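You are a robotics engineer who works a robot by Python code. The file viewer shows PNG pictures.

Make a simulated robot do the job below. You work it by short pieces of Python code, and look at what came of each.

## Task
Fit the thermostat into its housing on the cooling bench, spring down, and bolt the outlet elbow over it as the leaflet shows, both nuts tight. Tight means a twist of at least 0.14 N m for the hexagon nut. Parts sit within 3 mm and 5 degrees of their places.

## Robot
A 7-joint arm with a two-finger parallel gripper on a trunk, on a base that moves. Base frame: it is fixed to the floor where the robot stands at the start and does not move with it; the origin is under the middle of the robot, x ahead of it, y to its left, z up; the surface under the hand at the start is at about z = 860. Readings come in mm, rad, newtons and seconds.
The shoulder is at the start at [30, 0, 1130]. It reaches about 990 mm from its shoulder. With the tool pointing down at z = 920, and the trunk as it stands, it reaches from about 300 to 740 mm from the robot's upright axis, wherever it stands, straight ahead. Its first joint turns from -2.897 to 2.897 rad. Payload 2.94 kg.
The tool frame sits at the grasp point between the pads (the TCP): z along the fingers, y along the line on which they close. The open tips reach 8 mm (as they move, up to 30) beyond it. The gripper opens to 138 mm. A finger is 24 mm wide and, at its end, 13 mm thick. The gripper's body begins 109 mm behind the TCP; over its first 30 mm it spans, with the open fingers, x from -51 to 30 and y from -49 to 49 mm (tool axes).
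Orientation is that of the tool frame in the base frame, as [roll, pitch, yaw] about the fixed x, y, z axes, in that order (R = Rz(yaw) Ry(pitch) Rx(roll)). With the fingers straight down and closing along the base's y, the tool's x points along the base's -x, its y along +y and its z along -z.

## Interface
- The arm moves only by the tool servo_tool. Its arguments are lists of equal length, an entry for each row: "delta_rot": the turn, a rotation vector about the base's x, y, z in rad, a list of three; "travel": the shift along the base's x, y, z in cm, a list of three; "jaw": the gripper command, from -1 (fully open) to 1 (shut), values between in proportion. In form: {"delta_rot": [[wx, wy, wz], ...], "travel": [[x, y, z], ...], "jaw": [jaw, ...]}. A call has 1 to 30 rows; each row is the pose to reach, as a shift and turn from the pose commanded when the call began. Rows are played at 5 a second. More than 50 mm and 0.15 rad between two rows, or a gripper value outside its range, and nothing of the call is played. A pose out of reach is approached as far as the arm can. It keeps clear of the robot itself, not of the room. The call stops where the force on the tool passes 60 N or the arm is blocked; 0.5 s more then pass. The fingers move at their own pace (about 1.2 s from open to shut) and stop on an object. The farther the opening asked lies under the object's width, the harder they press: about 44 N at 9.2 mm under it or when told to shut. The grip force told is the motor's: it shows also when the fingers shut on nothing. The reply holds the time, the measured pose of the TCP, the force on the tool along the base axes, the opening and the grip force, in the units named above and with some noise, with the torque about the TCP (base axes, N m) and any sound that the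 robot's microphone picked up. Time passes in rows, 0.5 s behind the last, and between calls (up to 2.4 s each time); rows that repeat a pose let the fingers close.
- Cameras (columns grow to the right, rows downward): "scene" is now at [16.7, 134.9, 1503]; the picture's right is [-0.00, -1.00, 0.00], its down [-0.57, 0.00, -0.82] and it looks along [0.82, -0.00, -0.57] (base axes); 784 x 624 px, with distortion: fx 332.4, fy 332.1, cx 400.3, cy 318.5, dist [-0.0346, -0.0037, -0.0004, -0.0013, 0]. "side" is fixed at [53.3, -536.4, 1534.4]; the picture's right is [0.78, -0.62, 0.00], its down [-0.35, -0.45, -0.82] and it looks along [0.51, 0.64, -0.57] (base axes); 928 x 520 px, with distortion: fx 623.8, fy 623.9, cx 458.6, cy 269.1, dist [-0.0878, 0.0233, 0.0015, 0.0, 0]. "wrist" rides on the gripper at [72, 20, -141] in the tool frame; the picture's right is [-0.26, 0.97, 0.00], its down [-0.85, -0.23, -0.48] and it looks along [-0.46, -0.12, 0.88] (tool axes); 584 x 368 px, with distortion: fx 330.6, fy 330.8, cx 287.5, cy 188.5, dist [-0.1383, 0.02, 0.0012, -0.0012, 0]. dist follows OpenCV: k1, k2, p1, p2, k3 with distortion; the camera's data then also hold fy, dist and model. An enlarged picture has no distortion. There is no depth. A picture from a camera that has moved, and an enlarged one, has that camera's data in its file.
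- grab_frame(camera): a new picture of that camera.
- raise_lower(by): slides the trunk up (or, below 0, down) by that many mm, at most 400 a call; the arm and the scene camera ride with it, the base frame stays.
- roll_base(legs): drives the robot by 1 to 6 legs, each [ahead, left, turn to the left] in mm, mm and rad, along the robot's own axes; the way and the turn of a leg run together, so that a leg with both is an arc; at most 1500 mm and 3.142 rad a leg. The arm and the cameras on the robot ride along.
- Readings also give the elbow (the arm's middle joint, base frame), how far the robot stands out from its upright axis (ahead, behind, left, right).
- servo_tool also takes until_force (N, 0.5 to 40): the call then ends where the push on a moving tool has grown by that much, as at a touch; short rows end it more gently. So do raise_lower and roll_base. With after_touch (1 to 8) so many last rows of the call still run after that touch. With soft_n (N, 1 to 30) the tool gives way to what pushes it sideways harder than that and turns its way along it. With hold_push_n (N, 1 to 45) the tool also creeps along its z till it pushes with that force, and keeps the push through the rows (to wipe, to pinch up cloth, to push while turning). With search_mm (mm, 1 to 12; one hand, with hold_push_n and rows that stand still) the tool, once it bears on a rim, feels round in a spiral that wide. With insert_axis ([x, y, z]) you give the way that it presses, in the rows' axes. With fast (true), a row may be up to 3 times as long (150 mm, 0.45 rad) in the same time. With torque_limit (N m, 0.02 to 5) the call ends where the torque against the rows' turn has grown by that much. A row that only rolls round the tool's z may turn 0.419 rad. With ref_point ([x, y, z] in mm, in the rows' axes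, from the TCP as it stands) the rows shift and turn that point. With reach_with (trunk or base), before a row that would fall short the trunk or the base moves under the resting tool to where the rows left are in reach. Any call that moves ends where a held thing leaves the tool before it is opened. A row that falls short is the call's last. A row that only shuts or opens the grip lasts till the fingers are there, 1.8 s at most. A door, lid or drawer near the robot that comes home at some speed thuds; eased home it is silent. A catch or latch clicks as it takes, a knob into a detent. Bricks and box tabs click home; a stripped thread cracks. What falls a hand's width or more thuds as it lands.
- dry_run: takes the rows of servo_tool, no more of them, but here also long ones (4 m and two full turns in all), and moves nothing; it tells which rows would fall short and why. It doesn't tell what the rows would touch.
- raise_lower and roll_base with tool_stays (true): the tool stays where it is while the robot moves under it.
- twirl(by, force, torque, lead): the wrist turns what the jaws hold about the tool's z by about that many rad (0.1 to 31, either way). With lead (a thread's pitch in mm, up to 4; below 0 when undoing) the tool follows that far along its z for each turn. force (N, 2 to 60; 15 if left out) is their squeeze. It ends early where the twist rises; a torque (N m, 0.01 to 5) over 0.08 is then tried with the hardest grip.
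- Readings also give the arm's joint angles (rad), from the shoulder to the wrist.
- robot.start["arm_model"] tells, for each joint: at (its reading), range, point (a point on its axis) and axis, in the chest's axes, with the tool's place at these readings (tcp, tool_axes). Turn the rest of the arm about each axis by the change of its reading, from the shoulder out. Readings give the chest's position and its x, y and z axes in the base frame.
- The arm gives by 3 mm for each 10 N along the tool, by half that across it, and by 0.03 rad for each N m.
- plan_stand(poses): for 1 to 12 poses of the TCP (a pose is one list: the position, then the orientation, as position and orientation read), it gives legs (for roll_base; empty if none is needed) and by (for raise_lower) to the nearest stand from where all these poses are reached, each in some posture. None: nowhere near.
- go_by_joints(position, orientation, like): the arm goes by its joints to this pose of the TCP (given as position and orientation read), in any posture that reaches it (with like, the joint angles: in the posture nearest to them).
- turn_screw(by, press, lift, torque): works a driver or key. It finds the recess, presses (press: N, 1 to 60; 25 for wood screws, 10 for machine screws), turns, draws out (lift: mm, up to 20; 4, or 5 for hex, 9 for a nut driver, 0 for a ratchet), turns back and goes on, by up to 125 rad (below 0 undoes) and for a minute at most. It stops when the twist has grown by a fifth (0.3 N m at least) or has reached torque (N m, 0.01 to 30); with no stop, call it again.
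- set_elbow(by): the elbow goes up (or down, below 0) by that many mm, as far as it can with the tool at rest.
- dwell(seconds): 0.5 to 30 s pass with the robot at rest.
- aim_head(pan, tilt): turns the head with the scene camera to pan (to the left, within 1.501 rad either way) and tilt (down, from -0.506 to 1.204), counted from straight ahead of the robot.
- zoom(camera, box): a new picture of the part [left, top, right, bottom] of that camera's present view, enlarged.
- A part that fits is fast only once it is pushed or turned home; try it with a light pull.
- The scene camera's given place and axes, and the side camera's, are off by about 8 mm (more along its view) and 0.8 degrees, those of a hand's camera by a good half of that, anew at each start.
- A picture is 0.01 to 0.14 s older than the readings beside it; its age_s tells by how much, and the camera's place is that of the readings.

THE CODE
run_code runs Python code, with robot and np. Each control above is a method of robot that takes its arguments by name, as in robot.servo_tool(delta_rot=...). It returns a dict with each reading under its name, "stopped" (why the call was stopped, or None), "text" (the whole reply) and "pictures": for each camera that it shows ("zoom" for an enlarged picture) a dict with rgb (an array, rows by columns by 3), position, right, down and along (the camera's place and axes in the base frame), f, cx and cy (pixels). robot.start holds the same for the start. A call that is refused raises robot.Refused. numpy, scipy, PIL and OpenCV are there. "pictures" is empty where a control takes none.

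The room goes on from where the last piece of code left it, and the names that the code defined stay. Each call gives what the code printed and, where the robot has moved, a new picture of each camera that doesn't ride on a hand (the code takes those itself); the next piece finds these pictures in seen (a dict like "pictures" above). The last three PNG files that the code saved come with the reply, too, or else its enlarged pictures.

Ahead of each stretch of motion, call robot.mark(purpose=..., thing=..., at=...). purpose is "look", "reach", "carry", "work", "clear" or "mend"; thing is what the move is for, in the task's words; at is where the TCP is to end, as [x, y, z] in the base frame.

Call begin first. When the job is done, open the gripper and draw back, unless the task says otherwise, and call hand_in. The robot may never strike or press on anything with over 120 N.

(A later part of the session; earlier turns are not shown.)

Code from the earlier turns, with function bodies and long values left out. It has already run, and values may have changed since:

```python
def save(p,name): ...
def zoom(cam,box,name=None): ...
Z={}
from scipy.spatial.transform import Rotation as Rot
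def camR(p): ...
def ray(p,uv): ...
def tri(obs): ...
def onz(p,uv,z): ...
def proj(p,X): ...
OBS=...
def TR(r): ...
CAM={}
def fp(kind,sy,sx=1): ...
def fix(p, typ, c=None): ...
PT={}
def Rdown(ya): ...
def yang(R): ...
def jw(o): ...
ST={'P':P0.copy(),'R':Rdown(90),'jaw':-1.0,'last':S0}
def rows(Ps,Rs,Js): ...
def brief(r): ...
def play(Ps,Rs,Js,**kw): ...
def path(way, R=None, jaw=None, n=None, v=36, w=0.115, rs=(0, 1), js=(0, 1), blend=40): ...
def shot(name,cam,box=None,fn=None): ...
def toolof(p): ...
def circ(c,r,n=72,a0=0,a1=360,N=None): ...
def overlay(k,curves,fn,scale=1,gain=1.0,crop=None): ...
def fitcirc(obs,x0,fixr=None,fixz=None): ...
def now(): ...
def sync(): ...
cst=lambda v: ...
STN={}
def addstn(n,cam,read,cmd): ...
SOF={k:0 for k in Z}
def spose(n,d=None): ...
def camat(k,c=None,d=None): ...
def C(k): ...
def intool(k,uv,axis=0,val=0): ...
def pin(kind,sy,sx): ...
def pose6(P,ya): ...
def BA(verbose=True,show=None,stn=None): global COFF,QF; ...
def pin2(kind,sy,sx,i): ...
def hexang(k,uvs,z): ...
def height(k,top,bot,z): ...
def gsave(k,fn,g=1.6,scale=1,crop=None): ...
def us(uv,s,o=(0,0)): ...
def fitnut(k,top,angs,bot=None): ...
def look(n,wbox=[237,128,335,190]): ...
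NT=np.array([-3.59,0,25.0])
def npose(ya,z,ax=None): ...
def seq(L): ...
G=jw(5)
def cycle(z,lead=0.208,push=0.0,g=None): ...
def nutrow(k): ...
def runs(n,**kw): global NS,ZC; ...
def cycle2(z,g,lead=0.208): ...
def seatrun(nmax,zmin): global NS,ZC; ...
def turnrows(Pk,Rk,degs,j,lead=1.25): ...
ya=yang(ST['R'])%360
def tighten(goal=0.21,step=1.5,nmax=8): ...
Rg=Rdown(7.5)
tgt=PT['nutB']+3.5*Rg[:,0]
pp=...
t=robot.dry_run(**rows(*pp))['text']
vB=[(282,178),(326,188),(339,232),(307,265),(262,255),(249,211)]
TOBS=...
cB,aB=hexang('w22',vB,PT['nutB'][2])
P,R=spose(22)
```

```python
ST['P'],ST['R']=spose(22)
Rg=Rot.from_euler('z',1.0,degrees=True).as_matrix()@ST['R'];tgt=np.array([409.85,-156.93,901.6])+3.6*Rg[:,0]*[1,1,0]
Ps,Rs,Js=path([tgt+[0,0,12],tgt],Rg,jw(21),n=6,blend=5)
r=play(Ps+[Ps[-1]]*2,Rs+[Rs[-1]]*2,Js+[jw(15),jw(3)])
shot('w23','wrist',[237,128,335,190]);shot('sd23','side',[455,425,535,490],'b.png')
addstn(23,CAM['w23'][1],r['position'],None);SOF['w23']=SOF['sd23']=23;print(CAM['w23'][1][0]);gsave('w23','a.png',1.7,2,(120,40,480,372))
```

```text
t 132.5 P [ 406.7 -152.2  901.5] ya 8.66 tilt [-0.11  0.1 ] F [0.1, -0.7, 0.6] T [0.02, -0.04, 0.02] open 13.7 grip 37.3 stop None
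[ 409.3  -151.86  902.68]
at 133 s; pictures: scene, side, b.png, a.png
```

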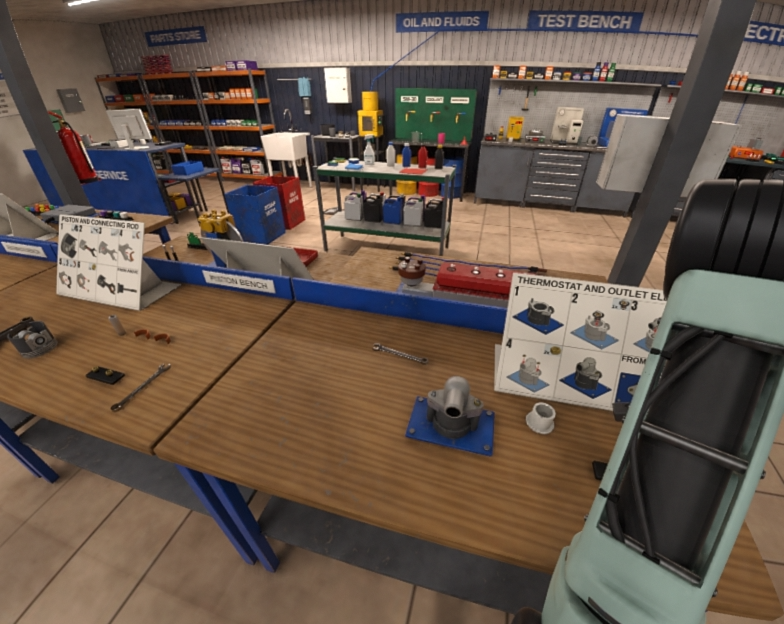

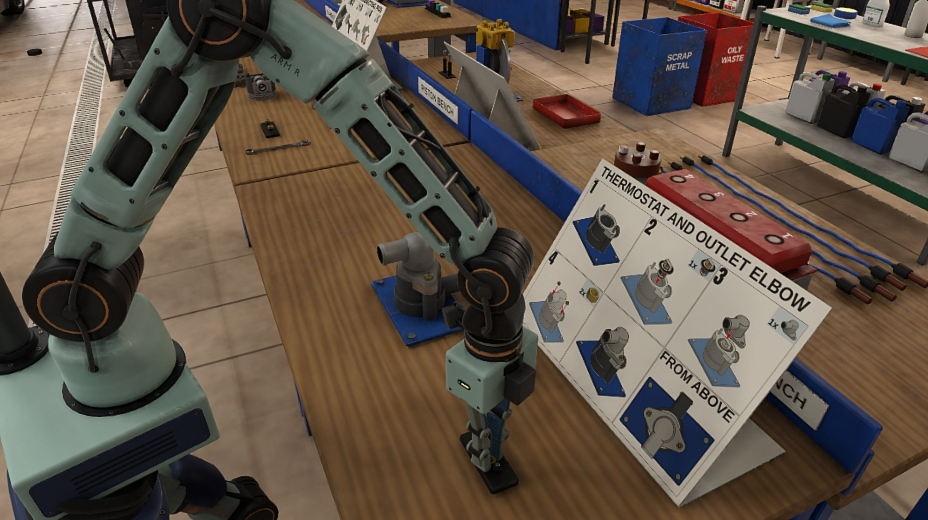

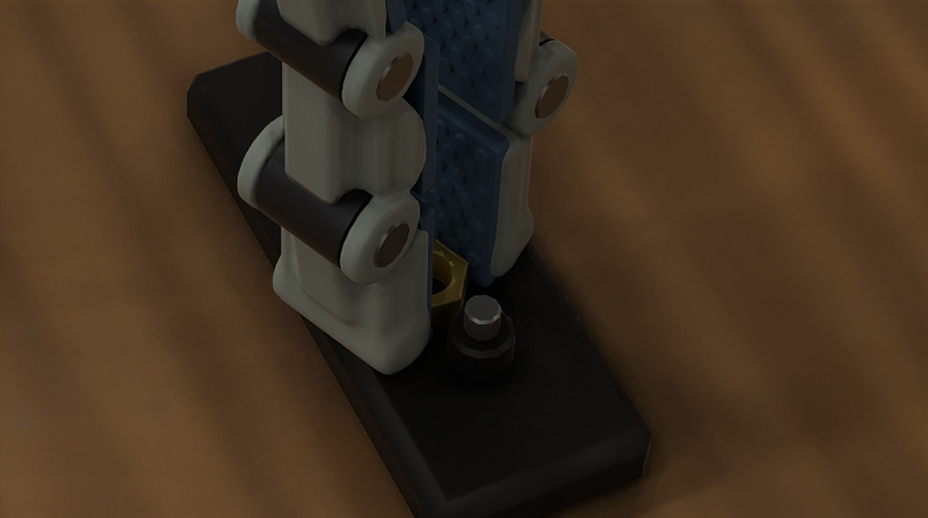

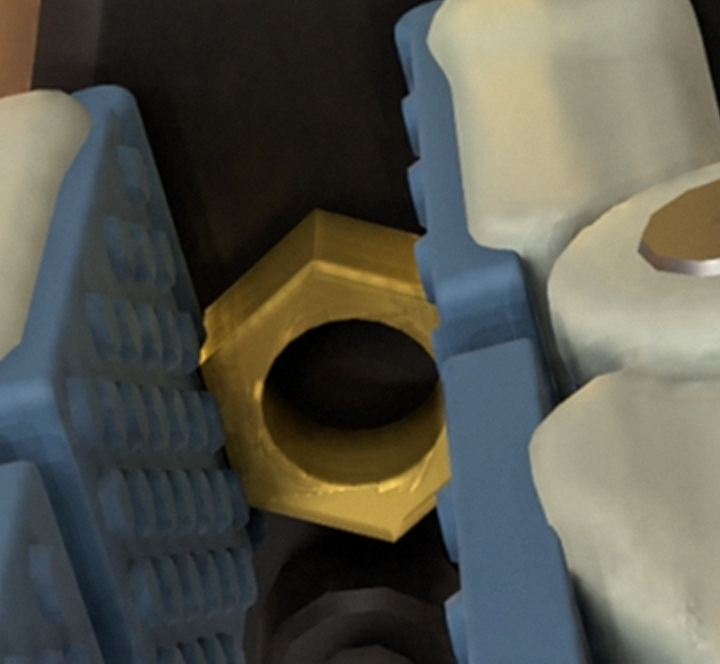

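```python
P,R=spose(23);ZN0=24.0
nf2=fitnut('w23',[us(u,2,(120,40)) for u in [(315,262),(201,364),(247,507),(395,543)]],[0,-60,-120,180])
robot.mark(purpose='carry',thing='second nut',at=[552,231,983])
Rg=Rdown(20.5)
tgt=PT['studL']+[0,0,6.5+9]-Rg@nf2[:3];print(tgt)
P=ST['P'].copy()
pp=path([[P[0],P[1]+2,1000],[505,100,1062],[tgt[0]+1,tgt[1]+5,1062],tgt],Rg,None,n=22,rs=(0.2,0.8),blend=60)
print(np.array(pp[0]))
r=play(*pp)
SDB=[375,215,445,275];SCB=[410,360,470,410]
def look2(n):
    look(n);shot(f'sc{n}b','scene',[400,370,520,460]);SOF[f'sc{n}b']=n;CAM[f'sc{n}b']=('scene2',None)
look2(24)
gsave('w24z','a.png',1.7,3,(180,60,420,372));gsave('w24f','b.png',1.4,2);gsave('sc24','c.png',1.3)
```

```text
nut in tool [-4.79  0.08 24.17  0.  ] res [ 0.06 -0.2   0.31  1.08 -1.28 -0.72  0.59 -0.08  0.53  0.29]
[552.24 230.86 997.97]
[[ 409.3  -153.27  906.42]
 [ 409.3  -152.98  920.89]
 [ 409.3  -152.49  945.01]
 [ 410.65 -148.39  973.44]
 [ 416.57 -132.46  996.44]
 [ 425.58 -108.64 1009.86]
 [ 435.55  -82.43 1017.  ]
 [ 445.58  -56.08 1023.5 ]
 [ 455.62  -29.72 1030.01]
 [ 465.65   -3.36 1036.51]
 [ 475.68   23.   1043.01]
 [ 485.72   49.36 1049.48]
 [ 495.73   75.95 1054.98]
 [ 505.69  102.84 1058.91]
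 [ 515.55  129.94 1061.24]
 [ 525.3   157.18 1062.  ]
 [ 534.99  184.45 1061.92]
 [ 544.6   211.4  1058.13]
 [ 552.16  232.09 1041.11]
 [ 552.54  232.36 1017.21]
 [ 552.32  231.23 1002.78]
 [ 552.24  230.86  997.97]]
t 137.4 P [550.7 233.4 997.1] ya 20.58 tilt [0.39 0.21] F [0.9, -0.8, 0.8] T [0.03, -0.03, 0.02] open 13.7 grip 36.9 stop None
cam pose [551.43 232.22 997.02]
at 137 s; pictures: scene, side, a.png, b.png, c.png
```

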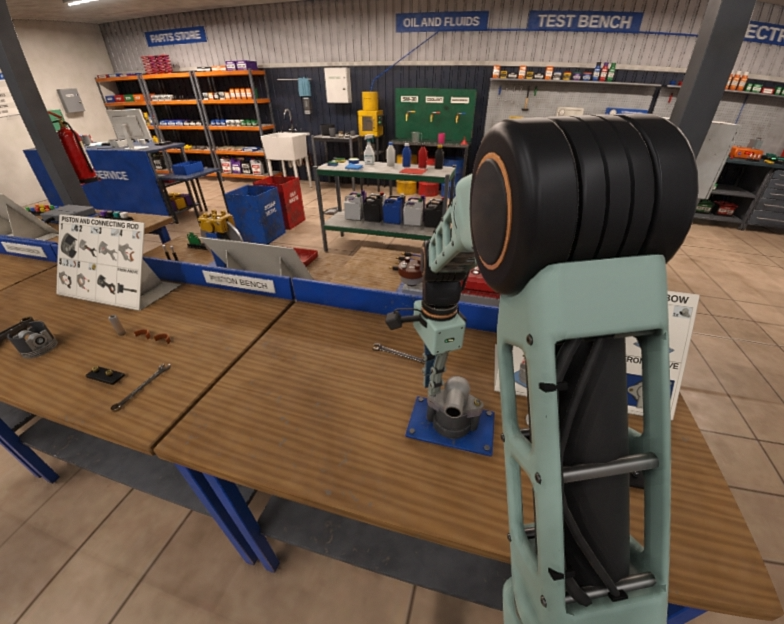

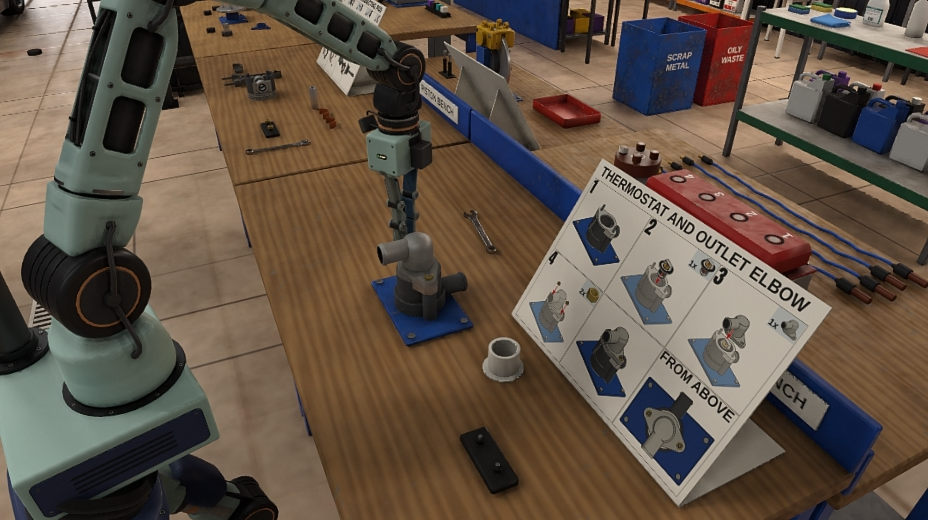

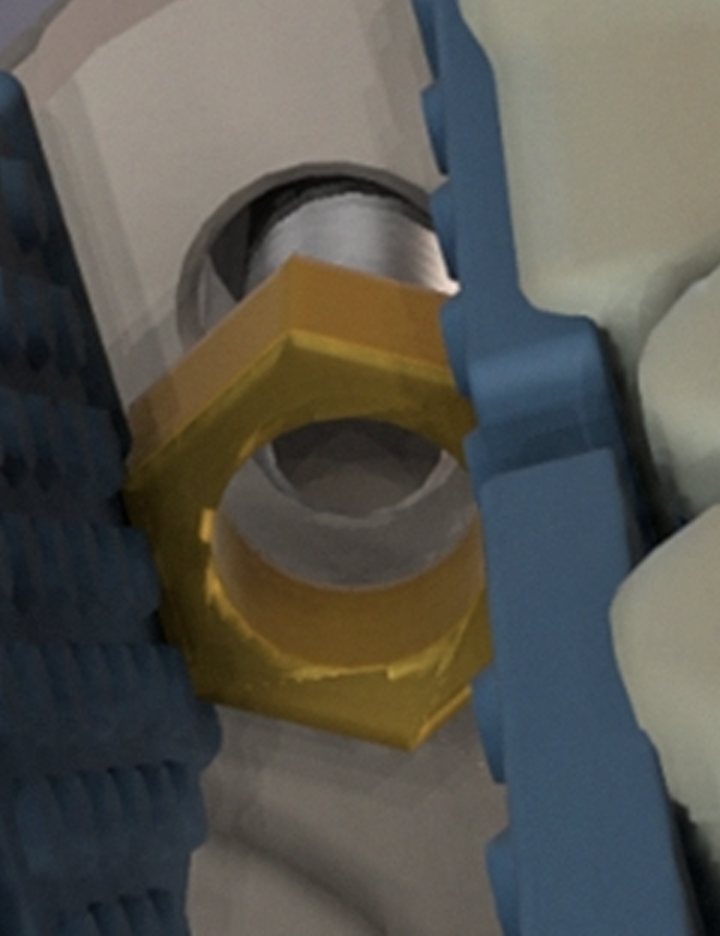

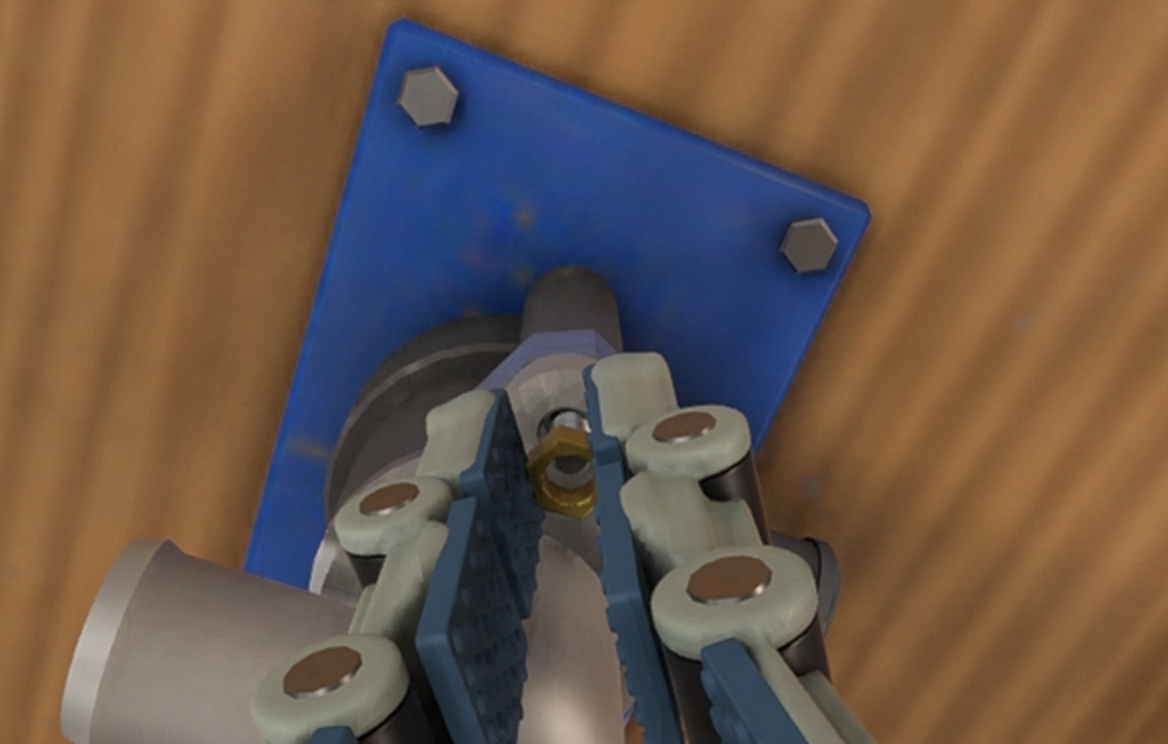

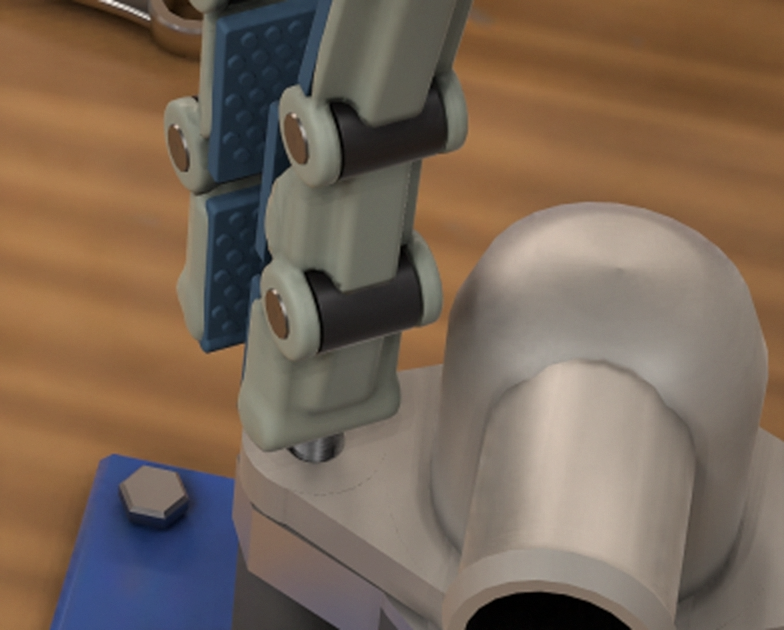

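```python
OBS['boltNL']+=[('w24f',us((428,96),2))];OBS['boltFL']+=[('w24f',us((808,245),2)),('sc24',(154,491))]
TOBS+=[('w24f',us((684,426),2),pin2('d',1,1,20)),('w24f',us((389,499),2),pin2('d',-1,1,20)),('w24f',us((729,578),2),pin2('m',1,1,20)),('w24f',us((322,671),2),pin2('m',-1,1,20)),
('sc24',(277,314),pin2('d',-1,1,20)),('sc24',(296,138),pin2('m',-1,1,20)),('sc24',(178,150),pin2('d',1,1,20)),
('sd23',(392,244),pin2('d',-1,-1,20)),('sd23',(395,77),pin2('m',-1,-1,20)),('sd23',(553,97),pin2('d',1,-1,20))]
BA(show=['studL','nutB'],stn=[23,24])
P,R=spose(23);ZN0=(R.T@(PT['nutB']-P))[2];print(ZN0)
nf2=fitnut('w24z',[us(u,3,(180,60)) for u in [(292,332),(122,487),(191,697),(412,752)]],[0,-60,-120,180])
P,R=spose(24);nw=P+R@nf2[:3];print('nut top',nw,'stud',PT['studL'],'d',PT['studL']-nw)
overlay('w24z',[circ(nw,4.25,30),circ(nw-[0,0,6.5],4.25,30),circ(PT['studL'],3.2,30),circ(PT['studL']-[0,0,10.7],4,30)],'a.png',3,1.7,(180,60,420,372))
gsave('sd24','b.png',1.4)
```

```text
scene [5.72 4.57 1.05] [-0.3   0.07 -0.52]
side [-2.68  0.53  2.07] [-0.03  0.41  0.13]
wrist [ 1.3   2.89 -0.64] [ 0.2   0.13 -0.35]
scene2 [5.78 5.07 1.37] [-0.27  0.06 -0.5 ]
fingers [ 13.29  82.71 -28.65  84.09 -68.22  11.76  69.47   8.    19.53  -8.36  20.6  -48.5   40.08  -7.26  40.9  -46.99  27.85  -7.23  28.69 -46.92  19.96  -8.06
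  21.   -48.08]
studL [553.92 226.47 958.32] +- [0.3  0.31 0.63]
nutB [ 409.66 -156.86  877.72] +- [0.33 0.31 0.69]
stn 23 [ 408.45 -152.39  902.09] ya 8.82 [-0.2   0.11] -cam [-0.85 -0.53 -0.58] -read [ 1.75 -0.19  0.59]
stn 24 [551.55 232.54 996.9 ] ya 20.60 [0.32 0.23] -cam [ 0.13  0.33 -0.12] -read [ 0.85 -0.86 -0.2 ]
big res [('nutA', 'sd_n', [-0.5, 2.3]), ('nutB', 'w1_n', [1.7, -3.0]), ('tool', 'sc_g', [-4.3, -2.0])]
24.364094415814602
nut in tool [-4.91  0.04 24.59  0.  ] res [ 0.04 -0.2   0.23  0.39 -1.25 -0.12  0.8   0.    0.29  0.38]
nut top [553.46 228.06 972.3 ] stud [553.92 226.47 958.32] d [  0.46  -1.59 -13.98]
at 137 s; pictures: a.png, b.png
```

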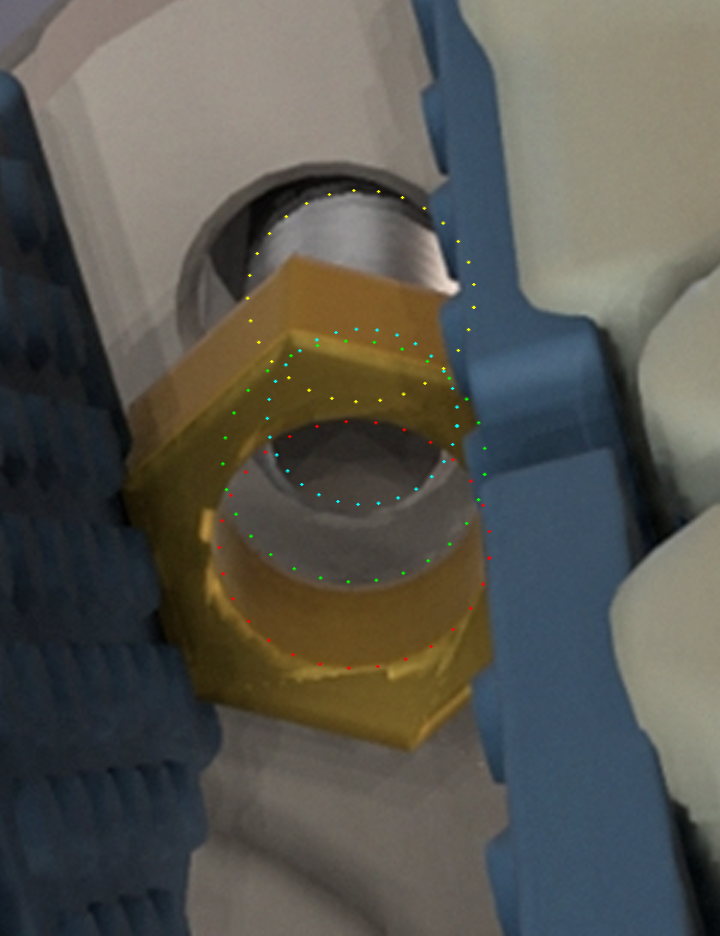

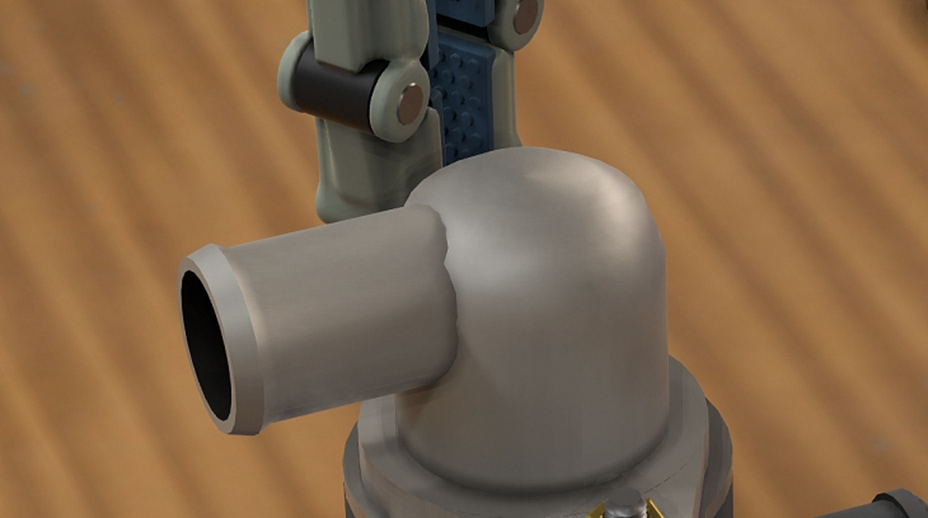

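```python
ST['P'],ST['R']=spose(24)
P=ST['P'].copy();x,y=P[0]+0.35,P[1]-1.65
Ps=[[x,y,P[2]-d] for d in (2,4.5,6)]
r=play(Ps,[ST['R']]*len(Ps),[ST['jaw']]*len(Ps))
look2(25)
STN[25]['d']=np.r_[ST['P']-STN[25]['P'],0,0,0]
P,R=spose(25);nw=P+R@nf2[:3];print(nw)
overlay('w25z',[circ(nw,4.25,30),circ(nw-[0,0,6.5],4.25,30),circ(PT['studL'],3.2,30),circ(PT['studL']-[0,0,10.7],4,30)],'a.png',3,1.7,(180,60,420,372))
gsave('w25f','b.png',1.4,2);gsave('sc25','c.png',1.3)
```

```text
t 138.3 P [550.4 229.6 991.7] ya 20.64 tilt [0.23 0.15] F [0.2, 0.6, 0.4] T [-0.01, 0.02, -0.01] open 13.7 grip 36.7 stop None
cam pose [551.52 230.63 992.  ]
[553.77 226.42 966.3 ]
at 138 s; pictures: scene, side, a.png, b.png, c.png
```

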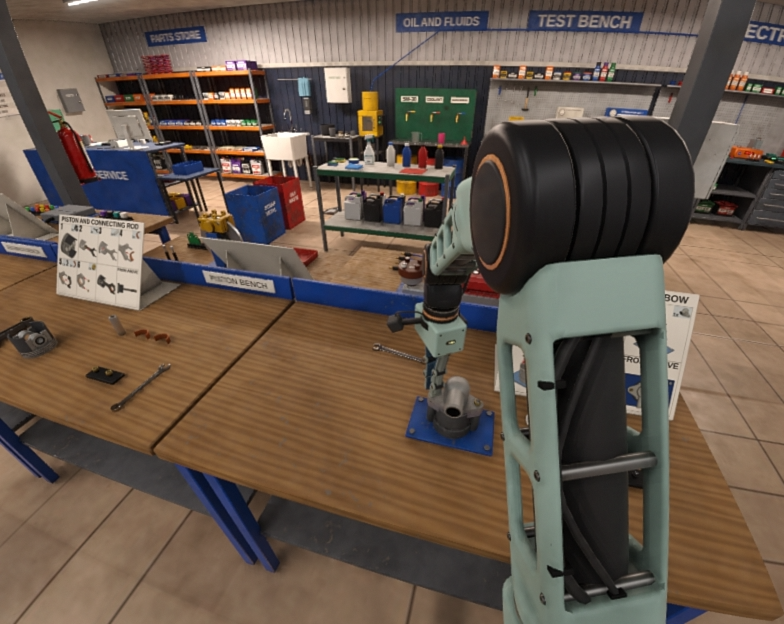

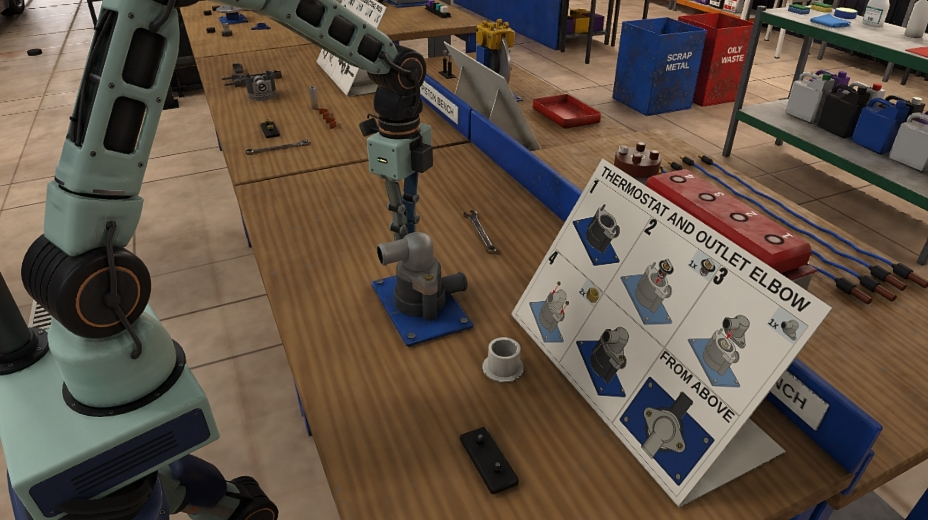

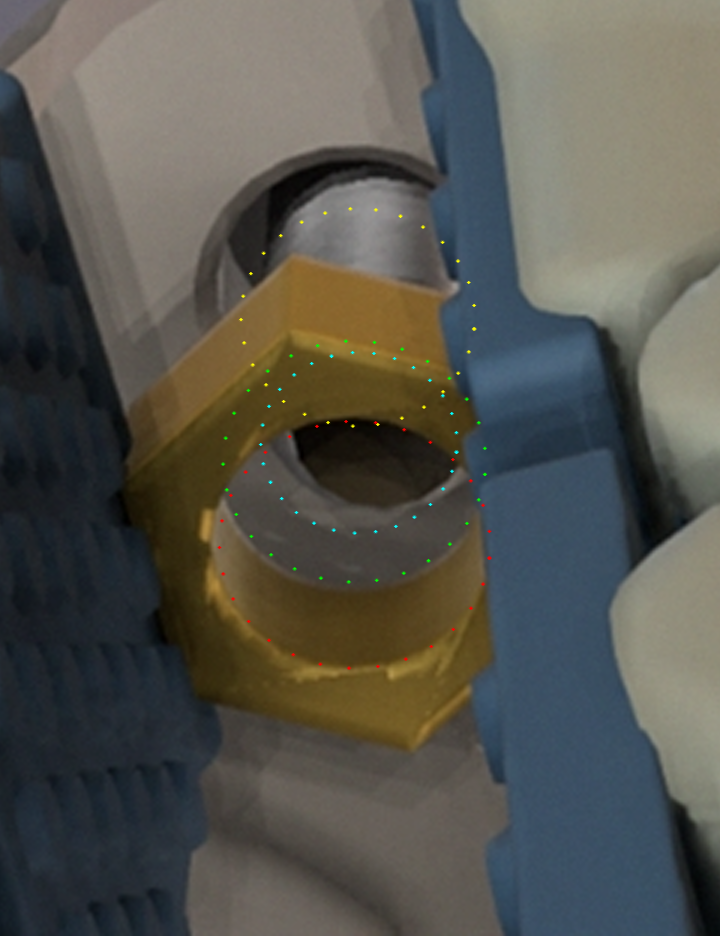

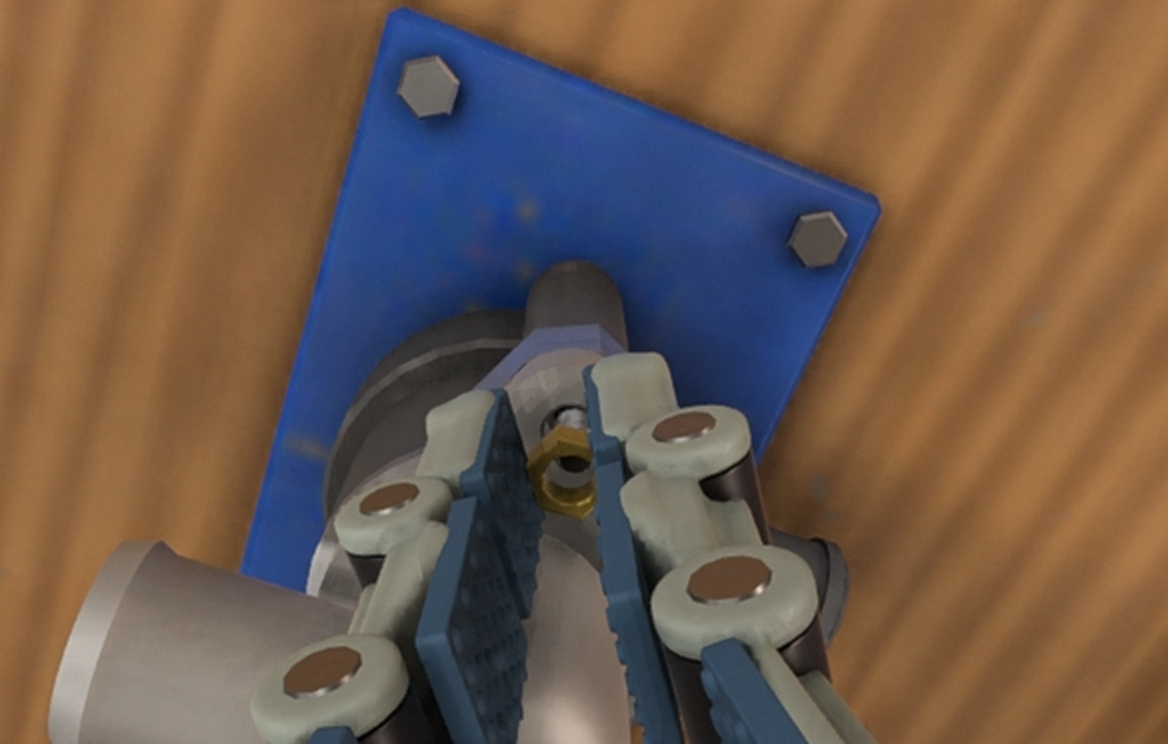

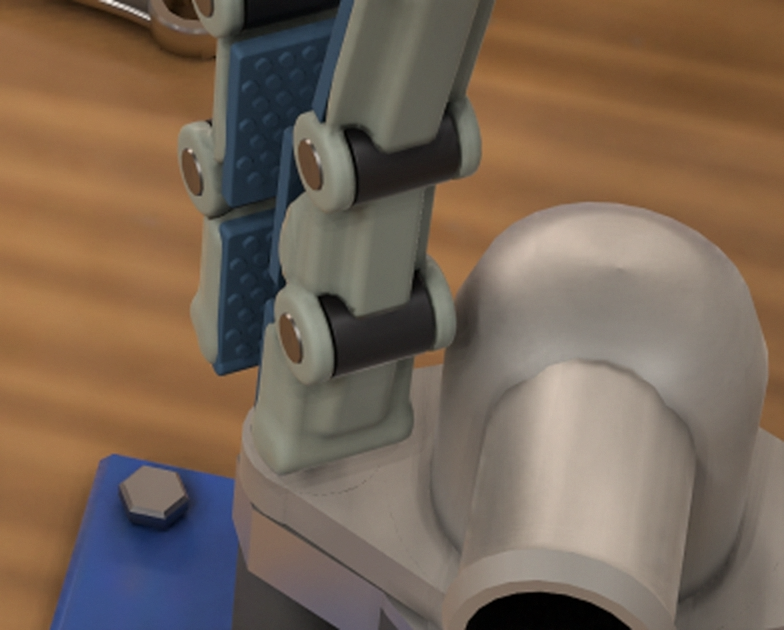

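```python
OBS['boltNL']+=[('w25f',us((428.5,86),2))];OBS['boltFL']+=[('w25f',us((818.5,239),2))]
OBS['studL']+=[('w24z',us((358,419),3,(180,60))),('w25z',us((380,415),3,(180,60)))]
TOBS+=[('sc25',(290,339),pin2('d',-1,1,20)),('sc25',(310,164),pin2('m',-1,1,20)),('sc25',(192,173),pin2('d',1,1,20)),('sd24',(410,103),pin2('d',-1,-1,20))]
BA(show=['studL'],stn=[24,25])
P,R=spose(25);nw=P+R@nf2[:3];print('nut top',nw,'d',PT['studL']-nw)
gsave('sd25','b.png',1.4)
overlay('w25z',[circ(nw,4.25,30),circ(nw-[0,0,6.5],4.25,30),circ(PT['studL'],3.2,30),circ(PT['studL']-[0,0,10.7],4,30)],'a.png',3,1.7,(180,60,420,372))
```

```text
scene [5.85 4.46 1.05] [-0.31  0.06 -0.52]
side [-2.67  0.51  2.02] [-0.03  0.4   0.13]
wrist [ 1.31  2.89 -0.63] [ 0.2   0.12 -0.35]
scene2 [5.84 4.89 1.25] [-0.28  0.06 -0.49]
fingers [ 13.3   82.69 -28.65  84.07 -68.22  11.76  69.47   8.02  19.53  -8.37  20.6  -48.51  40.08  -7.26  40.9  -47.    27.85  -7.24  28.71 -46.94  19.94  -8.08
  20.98 -48.12]
studL [553.85 226.43 958.38] +- [0.27 0.28 0.62]
stn 24 [551.63 232.54 996.89] ya 20.61 [0.31 0.23] -cam [ 0.2   0.33 -0.13] -read [ 0.93 -0.86 -0.21]
stn 25 [551.21 230.03 991.6 ] ya 20.54 [0.24 0.24] -cam [-0.31 -0.59 -0.4 ] -read [ 0.81  0.43 -0.1 ]
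big res [('nutA', 'sd_n', [-0.5, 2.3]), ('nutB', 'w1_n', [1.7, -3.0]), ('tool', 'sc_g', [-4.4, -2.0])]
nut top [553.08 225.56 967.  ] d [ 0.78  0.88 -8.61]
at 138 s; pictures: b.png, a.png
```

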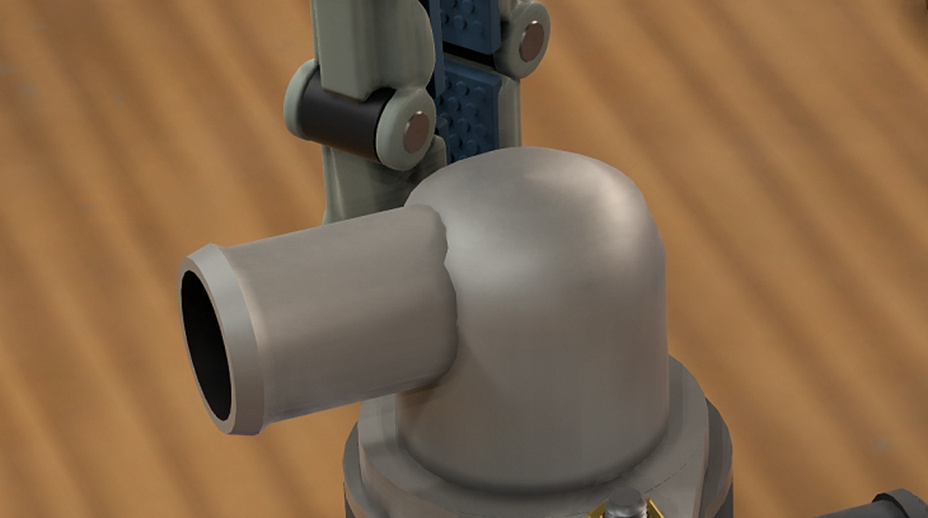

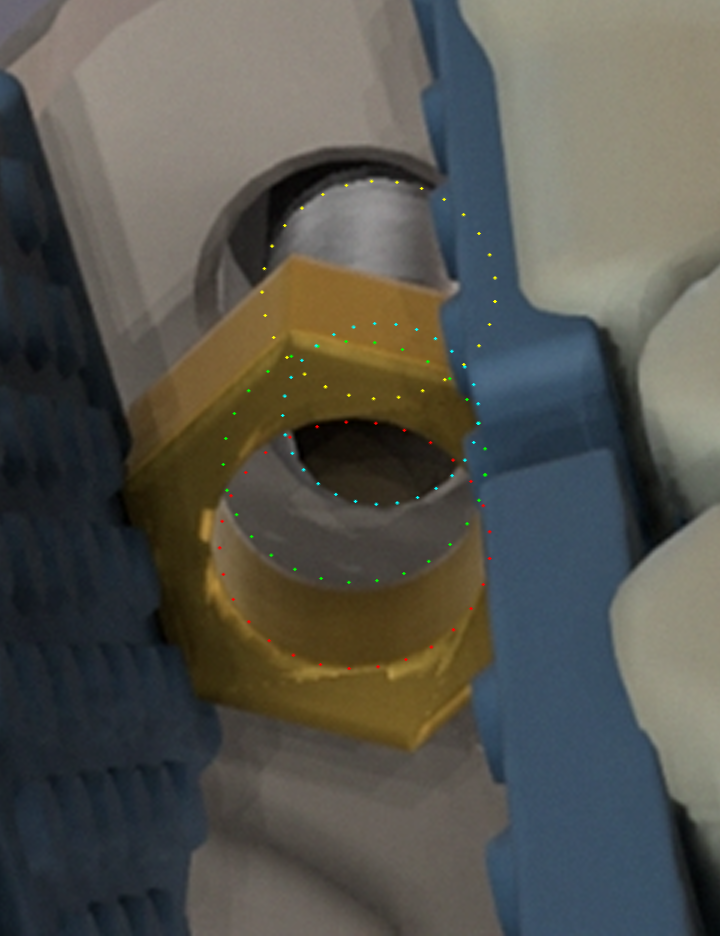

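```python
ST['P'],ST['R']=spose(25);Rk=ST['R'].copy()
P=ST['P'].copy();x,y=P[0]+0.7,P[1]+0.75
Ps=[[x,y,P[2]-d] for d in (0.3,1.3,2.3,3.3,4.5,5.7,6.9,7.8,8.6,9.4,10.2,11)]
r=play(Ps,[ST['R']]*len(Ps),[ST['jaw']]*len(Ps),until_force=4)
look2(26)
```

```text
time: 141.2
position: [552.2, 230.7, 983.9]
orientation: [3.137, -0.001, 1.931]
contact_force: [-0.4, -0.3, 0.6]
torque: [0.01, 0.07, 0.03]
opening: 13.7
grip_force: 36.5
joint angles: [-0.237, 0.436, -0.148, 1.794, 0.082, 0.915, 1.267]
elbow: [252.3, 207.3, 1441.3]
joints allow a turn about the tool's z of: [2.443, -5.236]
trunk travel left (down, up): [-350.0, 104.0]
robot x, y, heading: [43.9, 170.8, 0.003]
stands out: [562.0, 283.0, 283.0, 283.0]
chest position: [44.2, 169.5, 1129.4]
chest axes: [[1.0, 0.003, 0.0001], [-0.003, 1.0, 0.0], [-0.0001, 0.0, 1.0]]
head pan, tilt: [-0.002, 0.607]
stopped in row 12: the force on the tool changed by as much as was asked; the commanded pose now lies on the row's line, as far along as the tool got
t 141.2 P [552.2 230.7 983.9] ya 20.64 tilt [0.23 0.15] F [-0.4, -0.3, 0.6] T [0.01, 0.07, 0.03] open 13.7 grip 36.5 stop stopped in row 12: the force on the tool changed by as much as was asked; the commanded pose now lies on the row's line, as far along as the tool got
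cam pose [552.46 230.88 984.53]
at 141 s; pictures: scene, side, a.png, b.png, c.png
```

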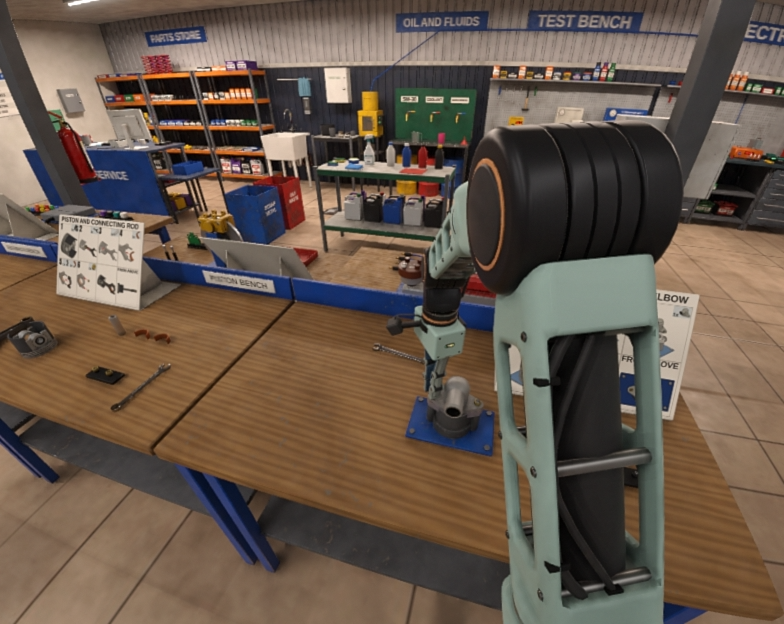

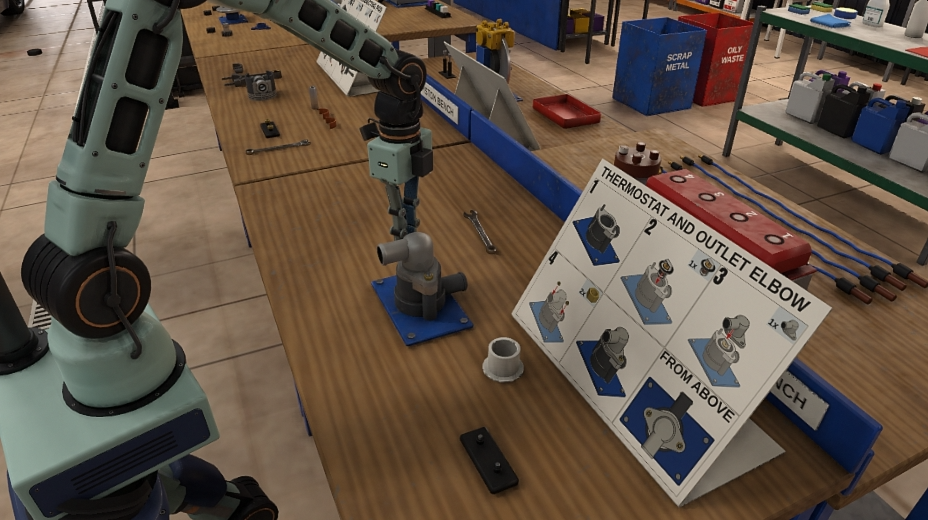

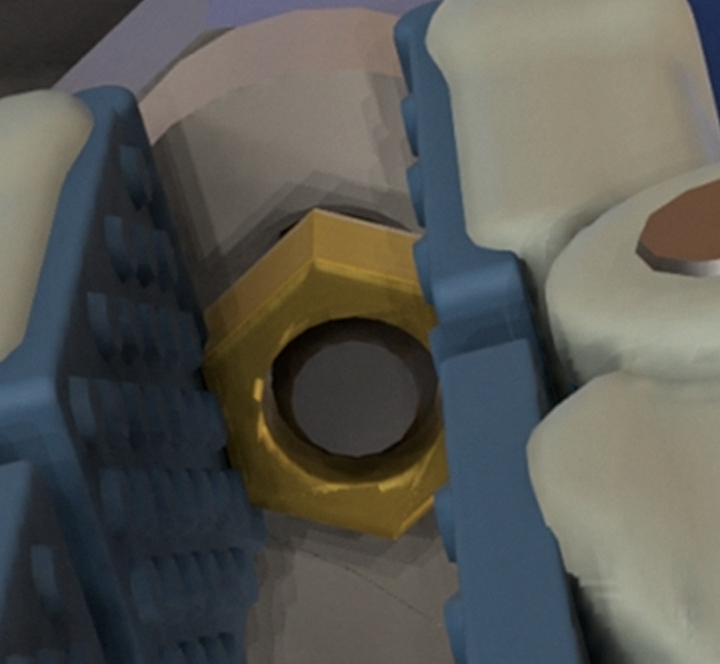

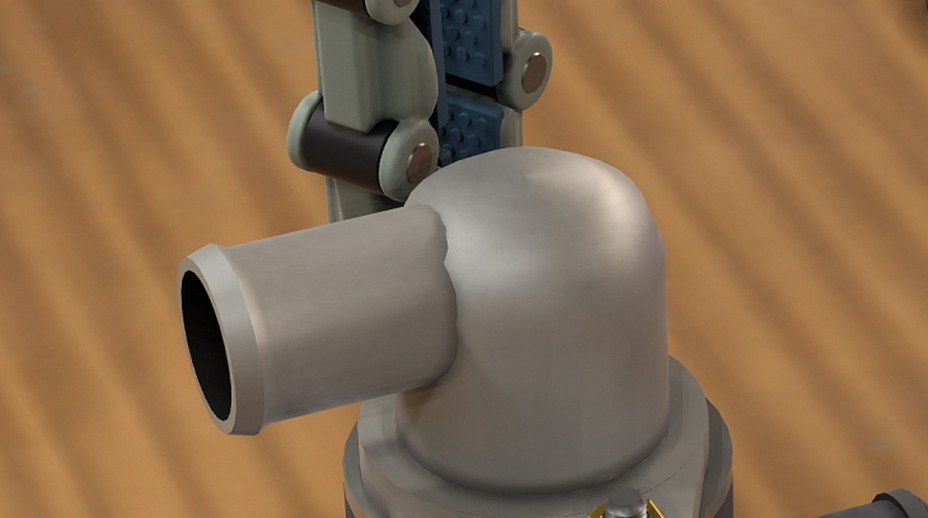

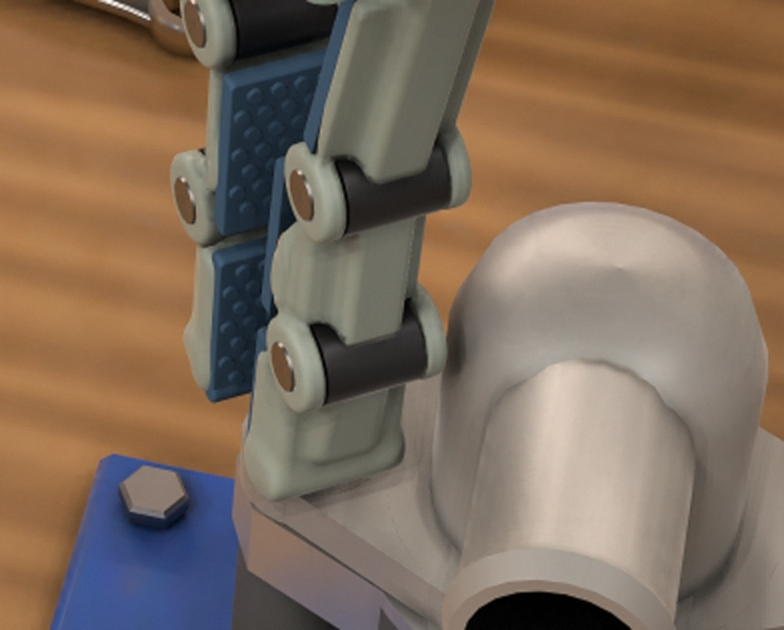

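```python
robot.mark(purpose='work',thing='second nut',at=[552,231,978])
AX=np.array([553.9,226.45]);NT=np.array([-4.9,0,27.0])
ST['R']=Rk.copy();ST['P']=npose(20.55,983.7)[0]
A0,A1=15.5,-44.5
L=[(20.55,982.9,G)]+[(a,982.9-0.06*(i+1),G) for i,a in enumerate([10,-8,-27,A1])]
r=play(*seq(L),torque_limit=0.15)
look2(27)
if not r['stopped']:
    NT=np.array([-4.0,0,25.0]);ZC=982.1;NS=1
    r=runs(3,push=0.4)
    look2(28)
```

```text
t 142.7 P [555.4 230.5 983.3] ya -44.45 tilt [-0.18 -0.14] F [-1.3, -0.7, 2.3] T [-0.06, 0.06, 0.03] open 13.7 grip 36.8 stop None
cam pose [558.89 230.33 983.73]
t 150.7 P [555.6 229.1 982.5] ya -44.57 tilt [-0.39 -0.1 ] F [-2.5, -1.4, 0.3] T [0.01, -0.03, 0.04] open 13.7 grip 34.6 stop None
cam pose [557.57 229.04 981.28]
at 151 s; pictures: scene, side, a.png, b.png, c.png
```

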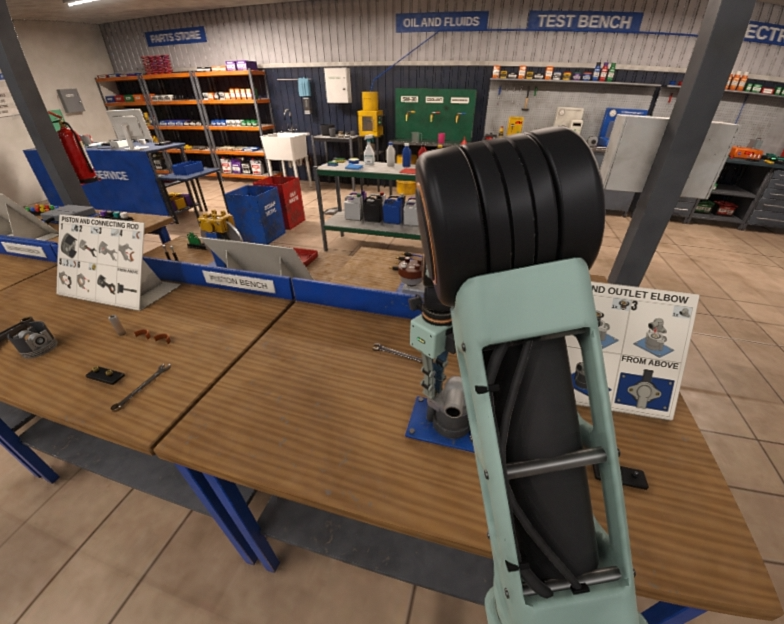

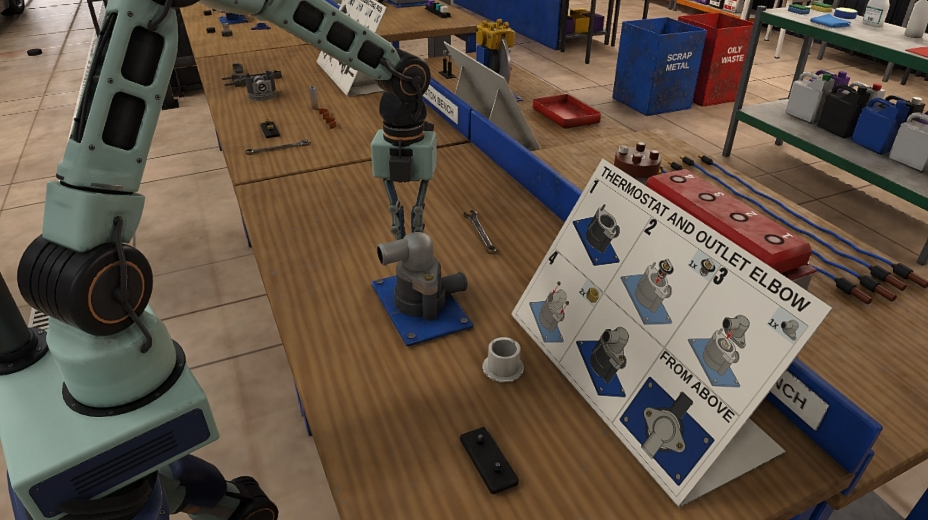

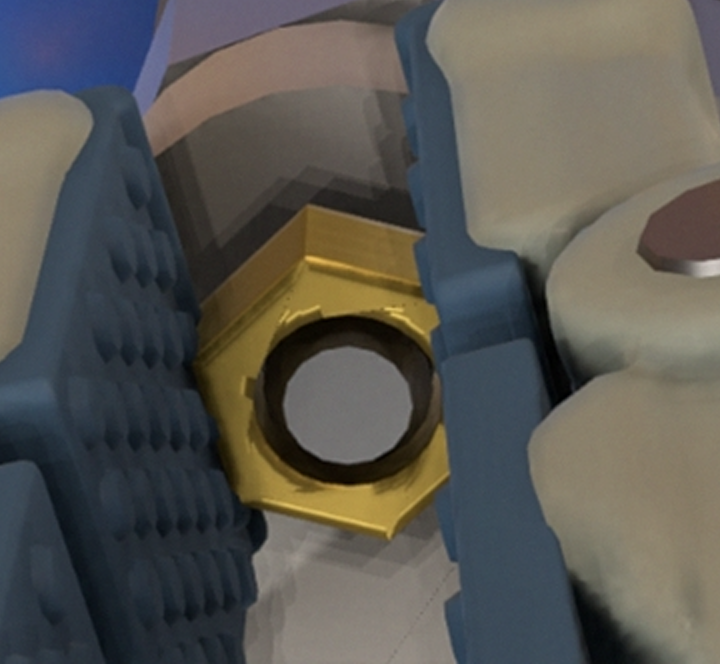

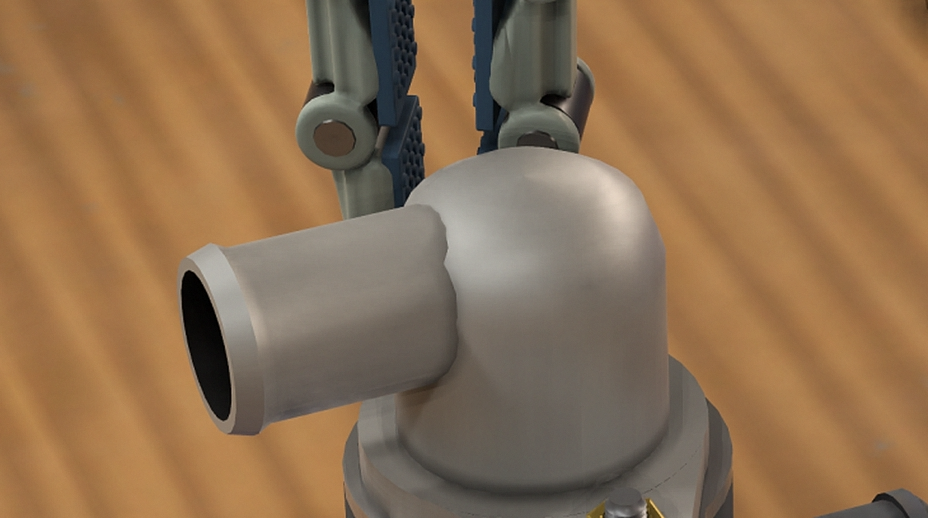

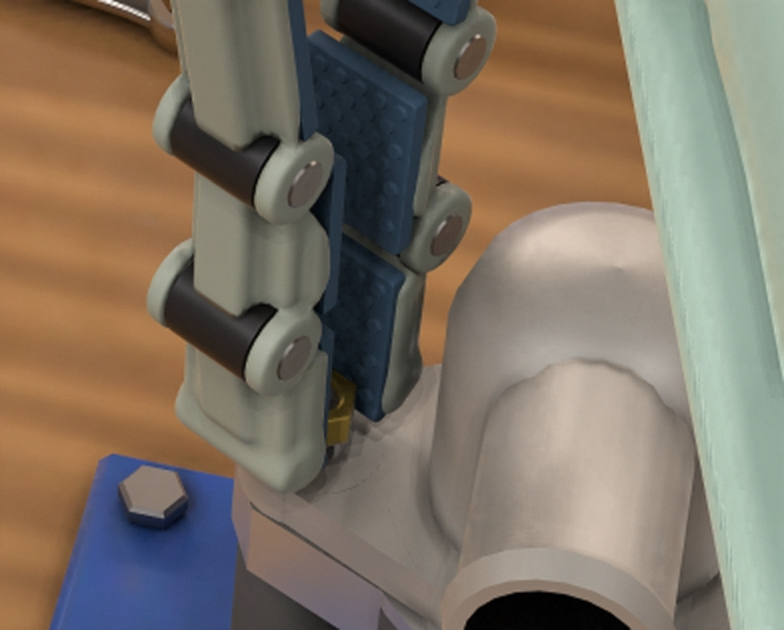

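```python
def nutrow(k):
    im=Z[k]['rgb'].astype(float)[360:490,320:365]
    m=(im[...,0]>1.25*im[...,2]+12)&(im[...,1]>2.2*im[...,2])
    ys=np.nonzero(m)[0];return (np.percentile(ys,[1,50,99])+360,int(m.sum())) if m.sum() else None
print(nutrow('sc27'),nutrow('sc28'),proj(C('sc28'),[PT['studL'],PT['studL']-[0,0,1]]))
AX=AX+[-0.25,-0.1]
for i in range(6):
    r=runs(3,push=0.12)
    shot('tmp','scene',SCB);print(NS,ZC,nutrow('tmp'))
    if r['stopped'] or r['opening']>14.3: break
look2(29)
```

```text
(array([369., 409., 439.]), 1166) (array([374., 410., 441.]), 958) [[315.72 393.41]
 [315.34 397.41]]
t 159.0 P [555.7 229.3 982.1] ya -44.56 tilt [-0.23 -0.1 ] F [-1.5, -0.5, 0.5] T [-0.03, 0.05, 0.02] open 13.7 grip 33.7 stop None
7 980.8520000000002 (array([376., 413., 443.]), 1006)
t 167.3 P [557.1 229.  979.1] ya -44.22 tilt [-0.26 -0.22] F [-1.4, -1.1, -0.4] T [-0.06, -0.01, 0.06] open 13.7 grip 33.3 stop None
10 980.2280000000003 (array([380., 414., 445.]), 886)
t 175.7 P [557.6 229.3 978.6] ya -44.57 tilt [-0.31 -0.02] F [-1.5, -0.4, 0.9] T [0.05, 0.0, 0.01] open 13.7 grip 33.2 stop None
13 979.6040000000004 (array([381., 419., 448.]), 952)
t 184.3 P [557.  228.7 978.9] ya -44.39 tilt [-0.27  0.1 ] F [-2.0, -1.1, 1.0] T [-0.01, 0.0, -0.01] open 13.7 grip 34.4 stop None
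16 978.9800000000005 (array([388., 421., 450.]), 732)
t 192.6 P [555.8 230.  978.3] ya -44.39 tilt [-0.27  0.1 ] F [-0.1, -1.0, -0.6] T [-0.03, 0.09, 0.02] open 13.7 grip 32.5 stop None
19 978.3560000000006 (array([385.34, 426.  , 454.  ]), 935)
t 200.8 P [555.4 228.3 977.8] ya -44.51 tilt [-0.27  0.1 ] F [-3.3, -1.1, -0.5] T [-0.06, 0.01, 0.11] open 13.7 grip 34.0 stop None
22 977.7320000000007 (array([388.53, 423.  , 453.  ]), 754)
cam pose [557.17 228.02 977.77]
at 201 s; pictures: scene, side, a.png, b.png, c.png
```

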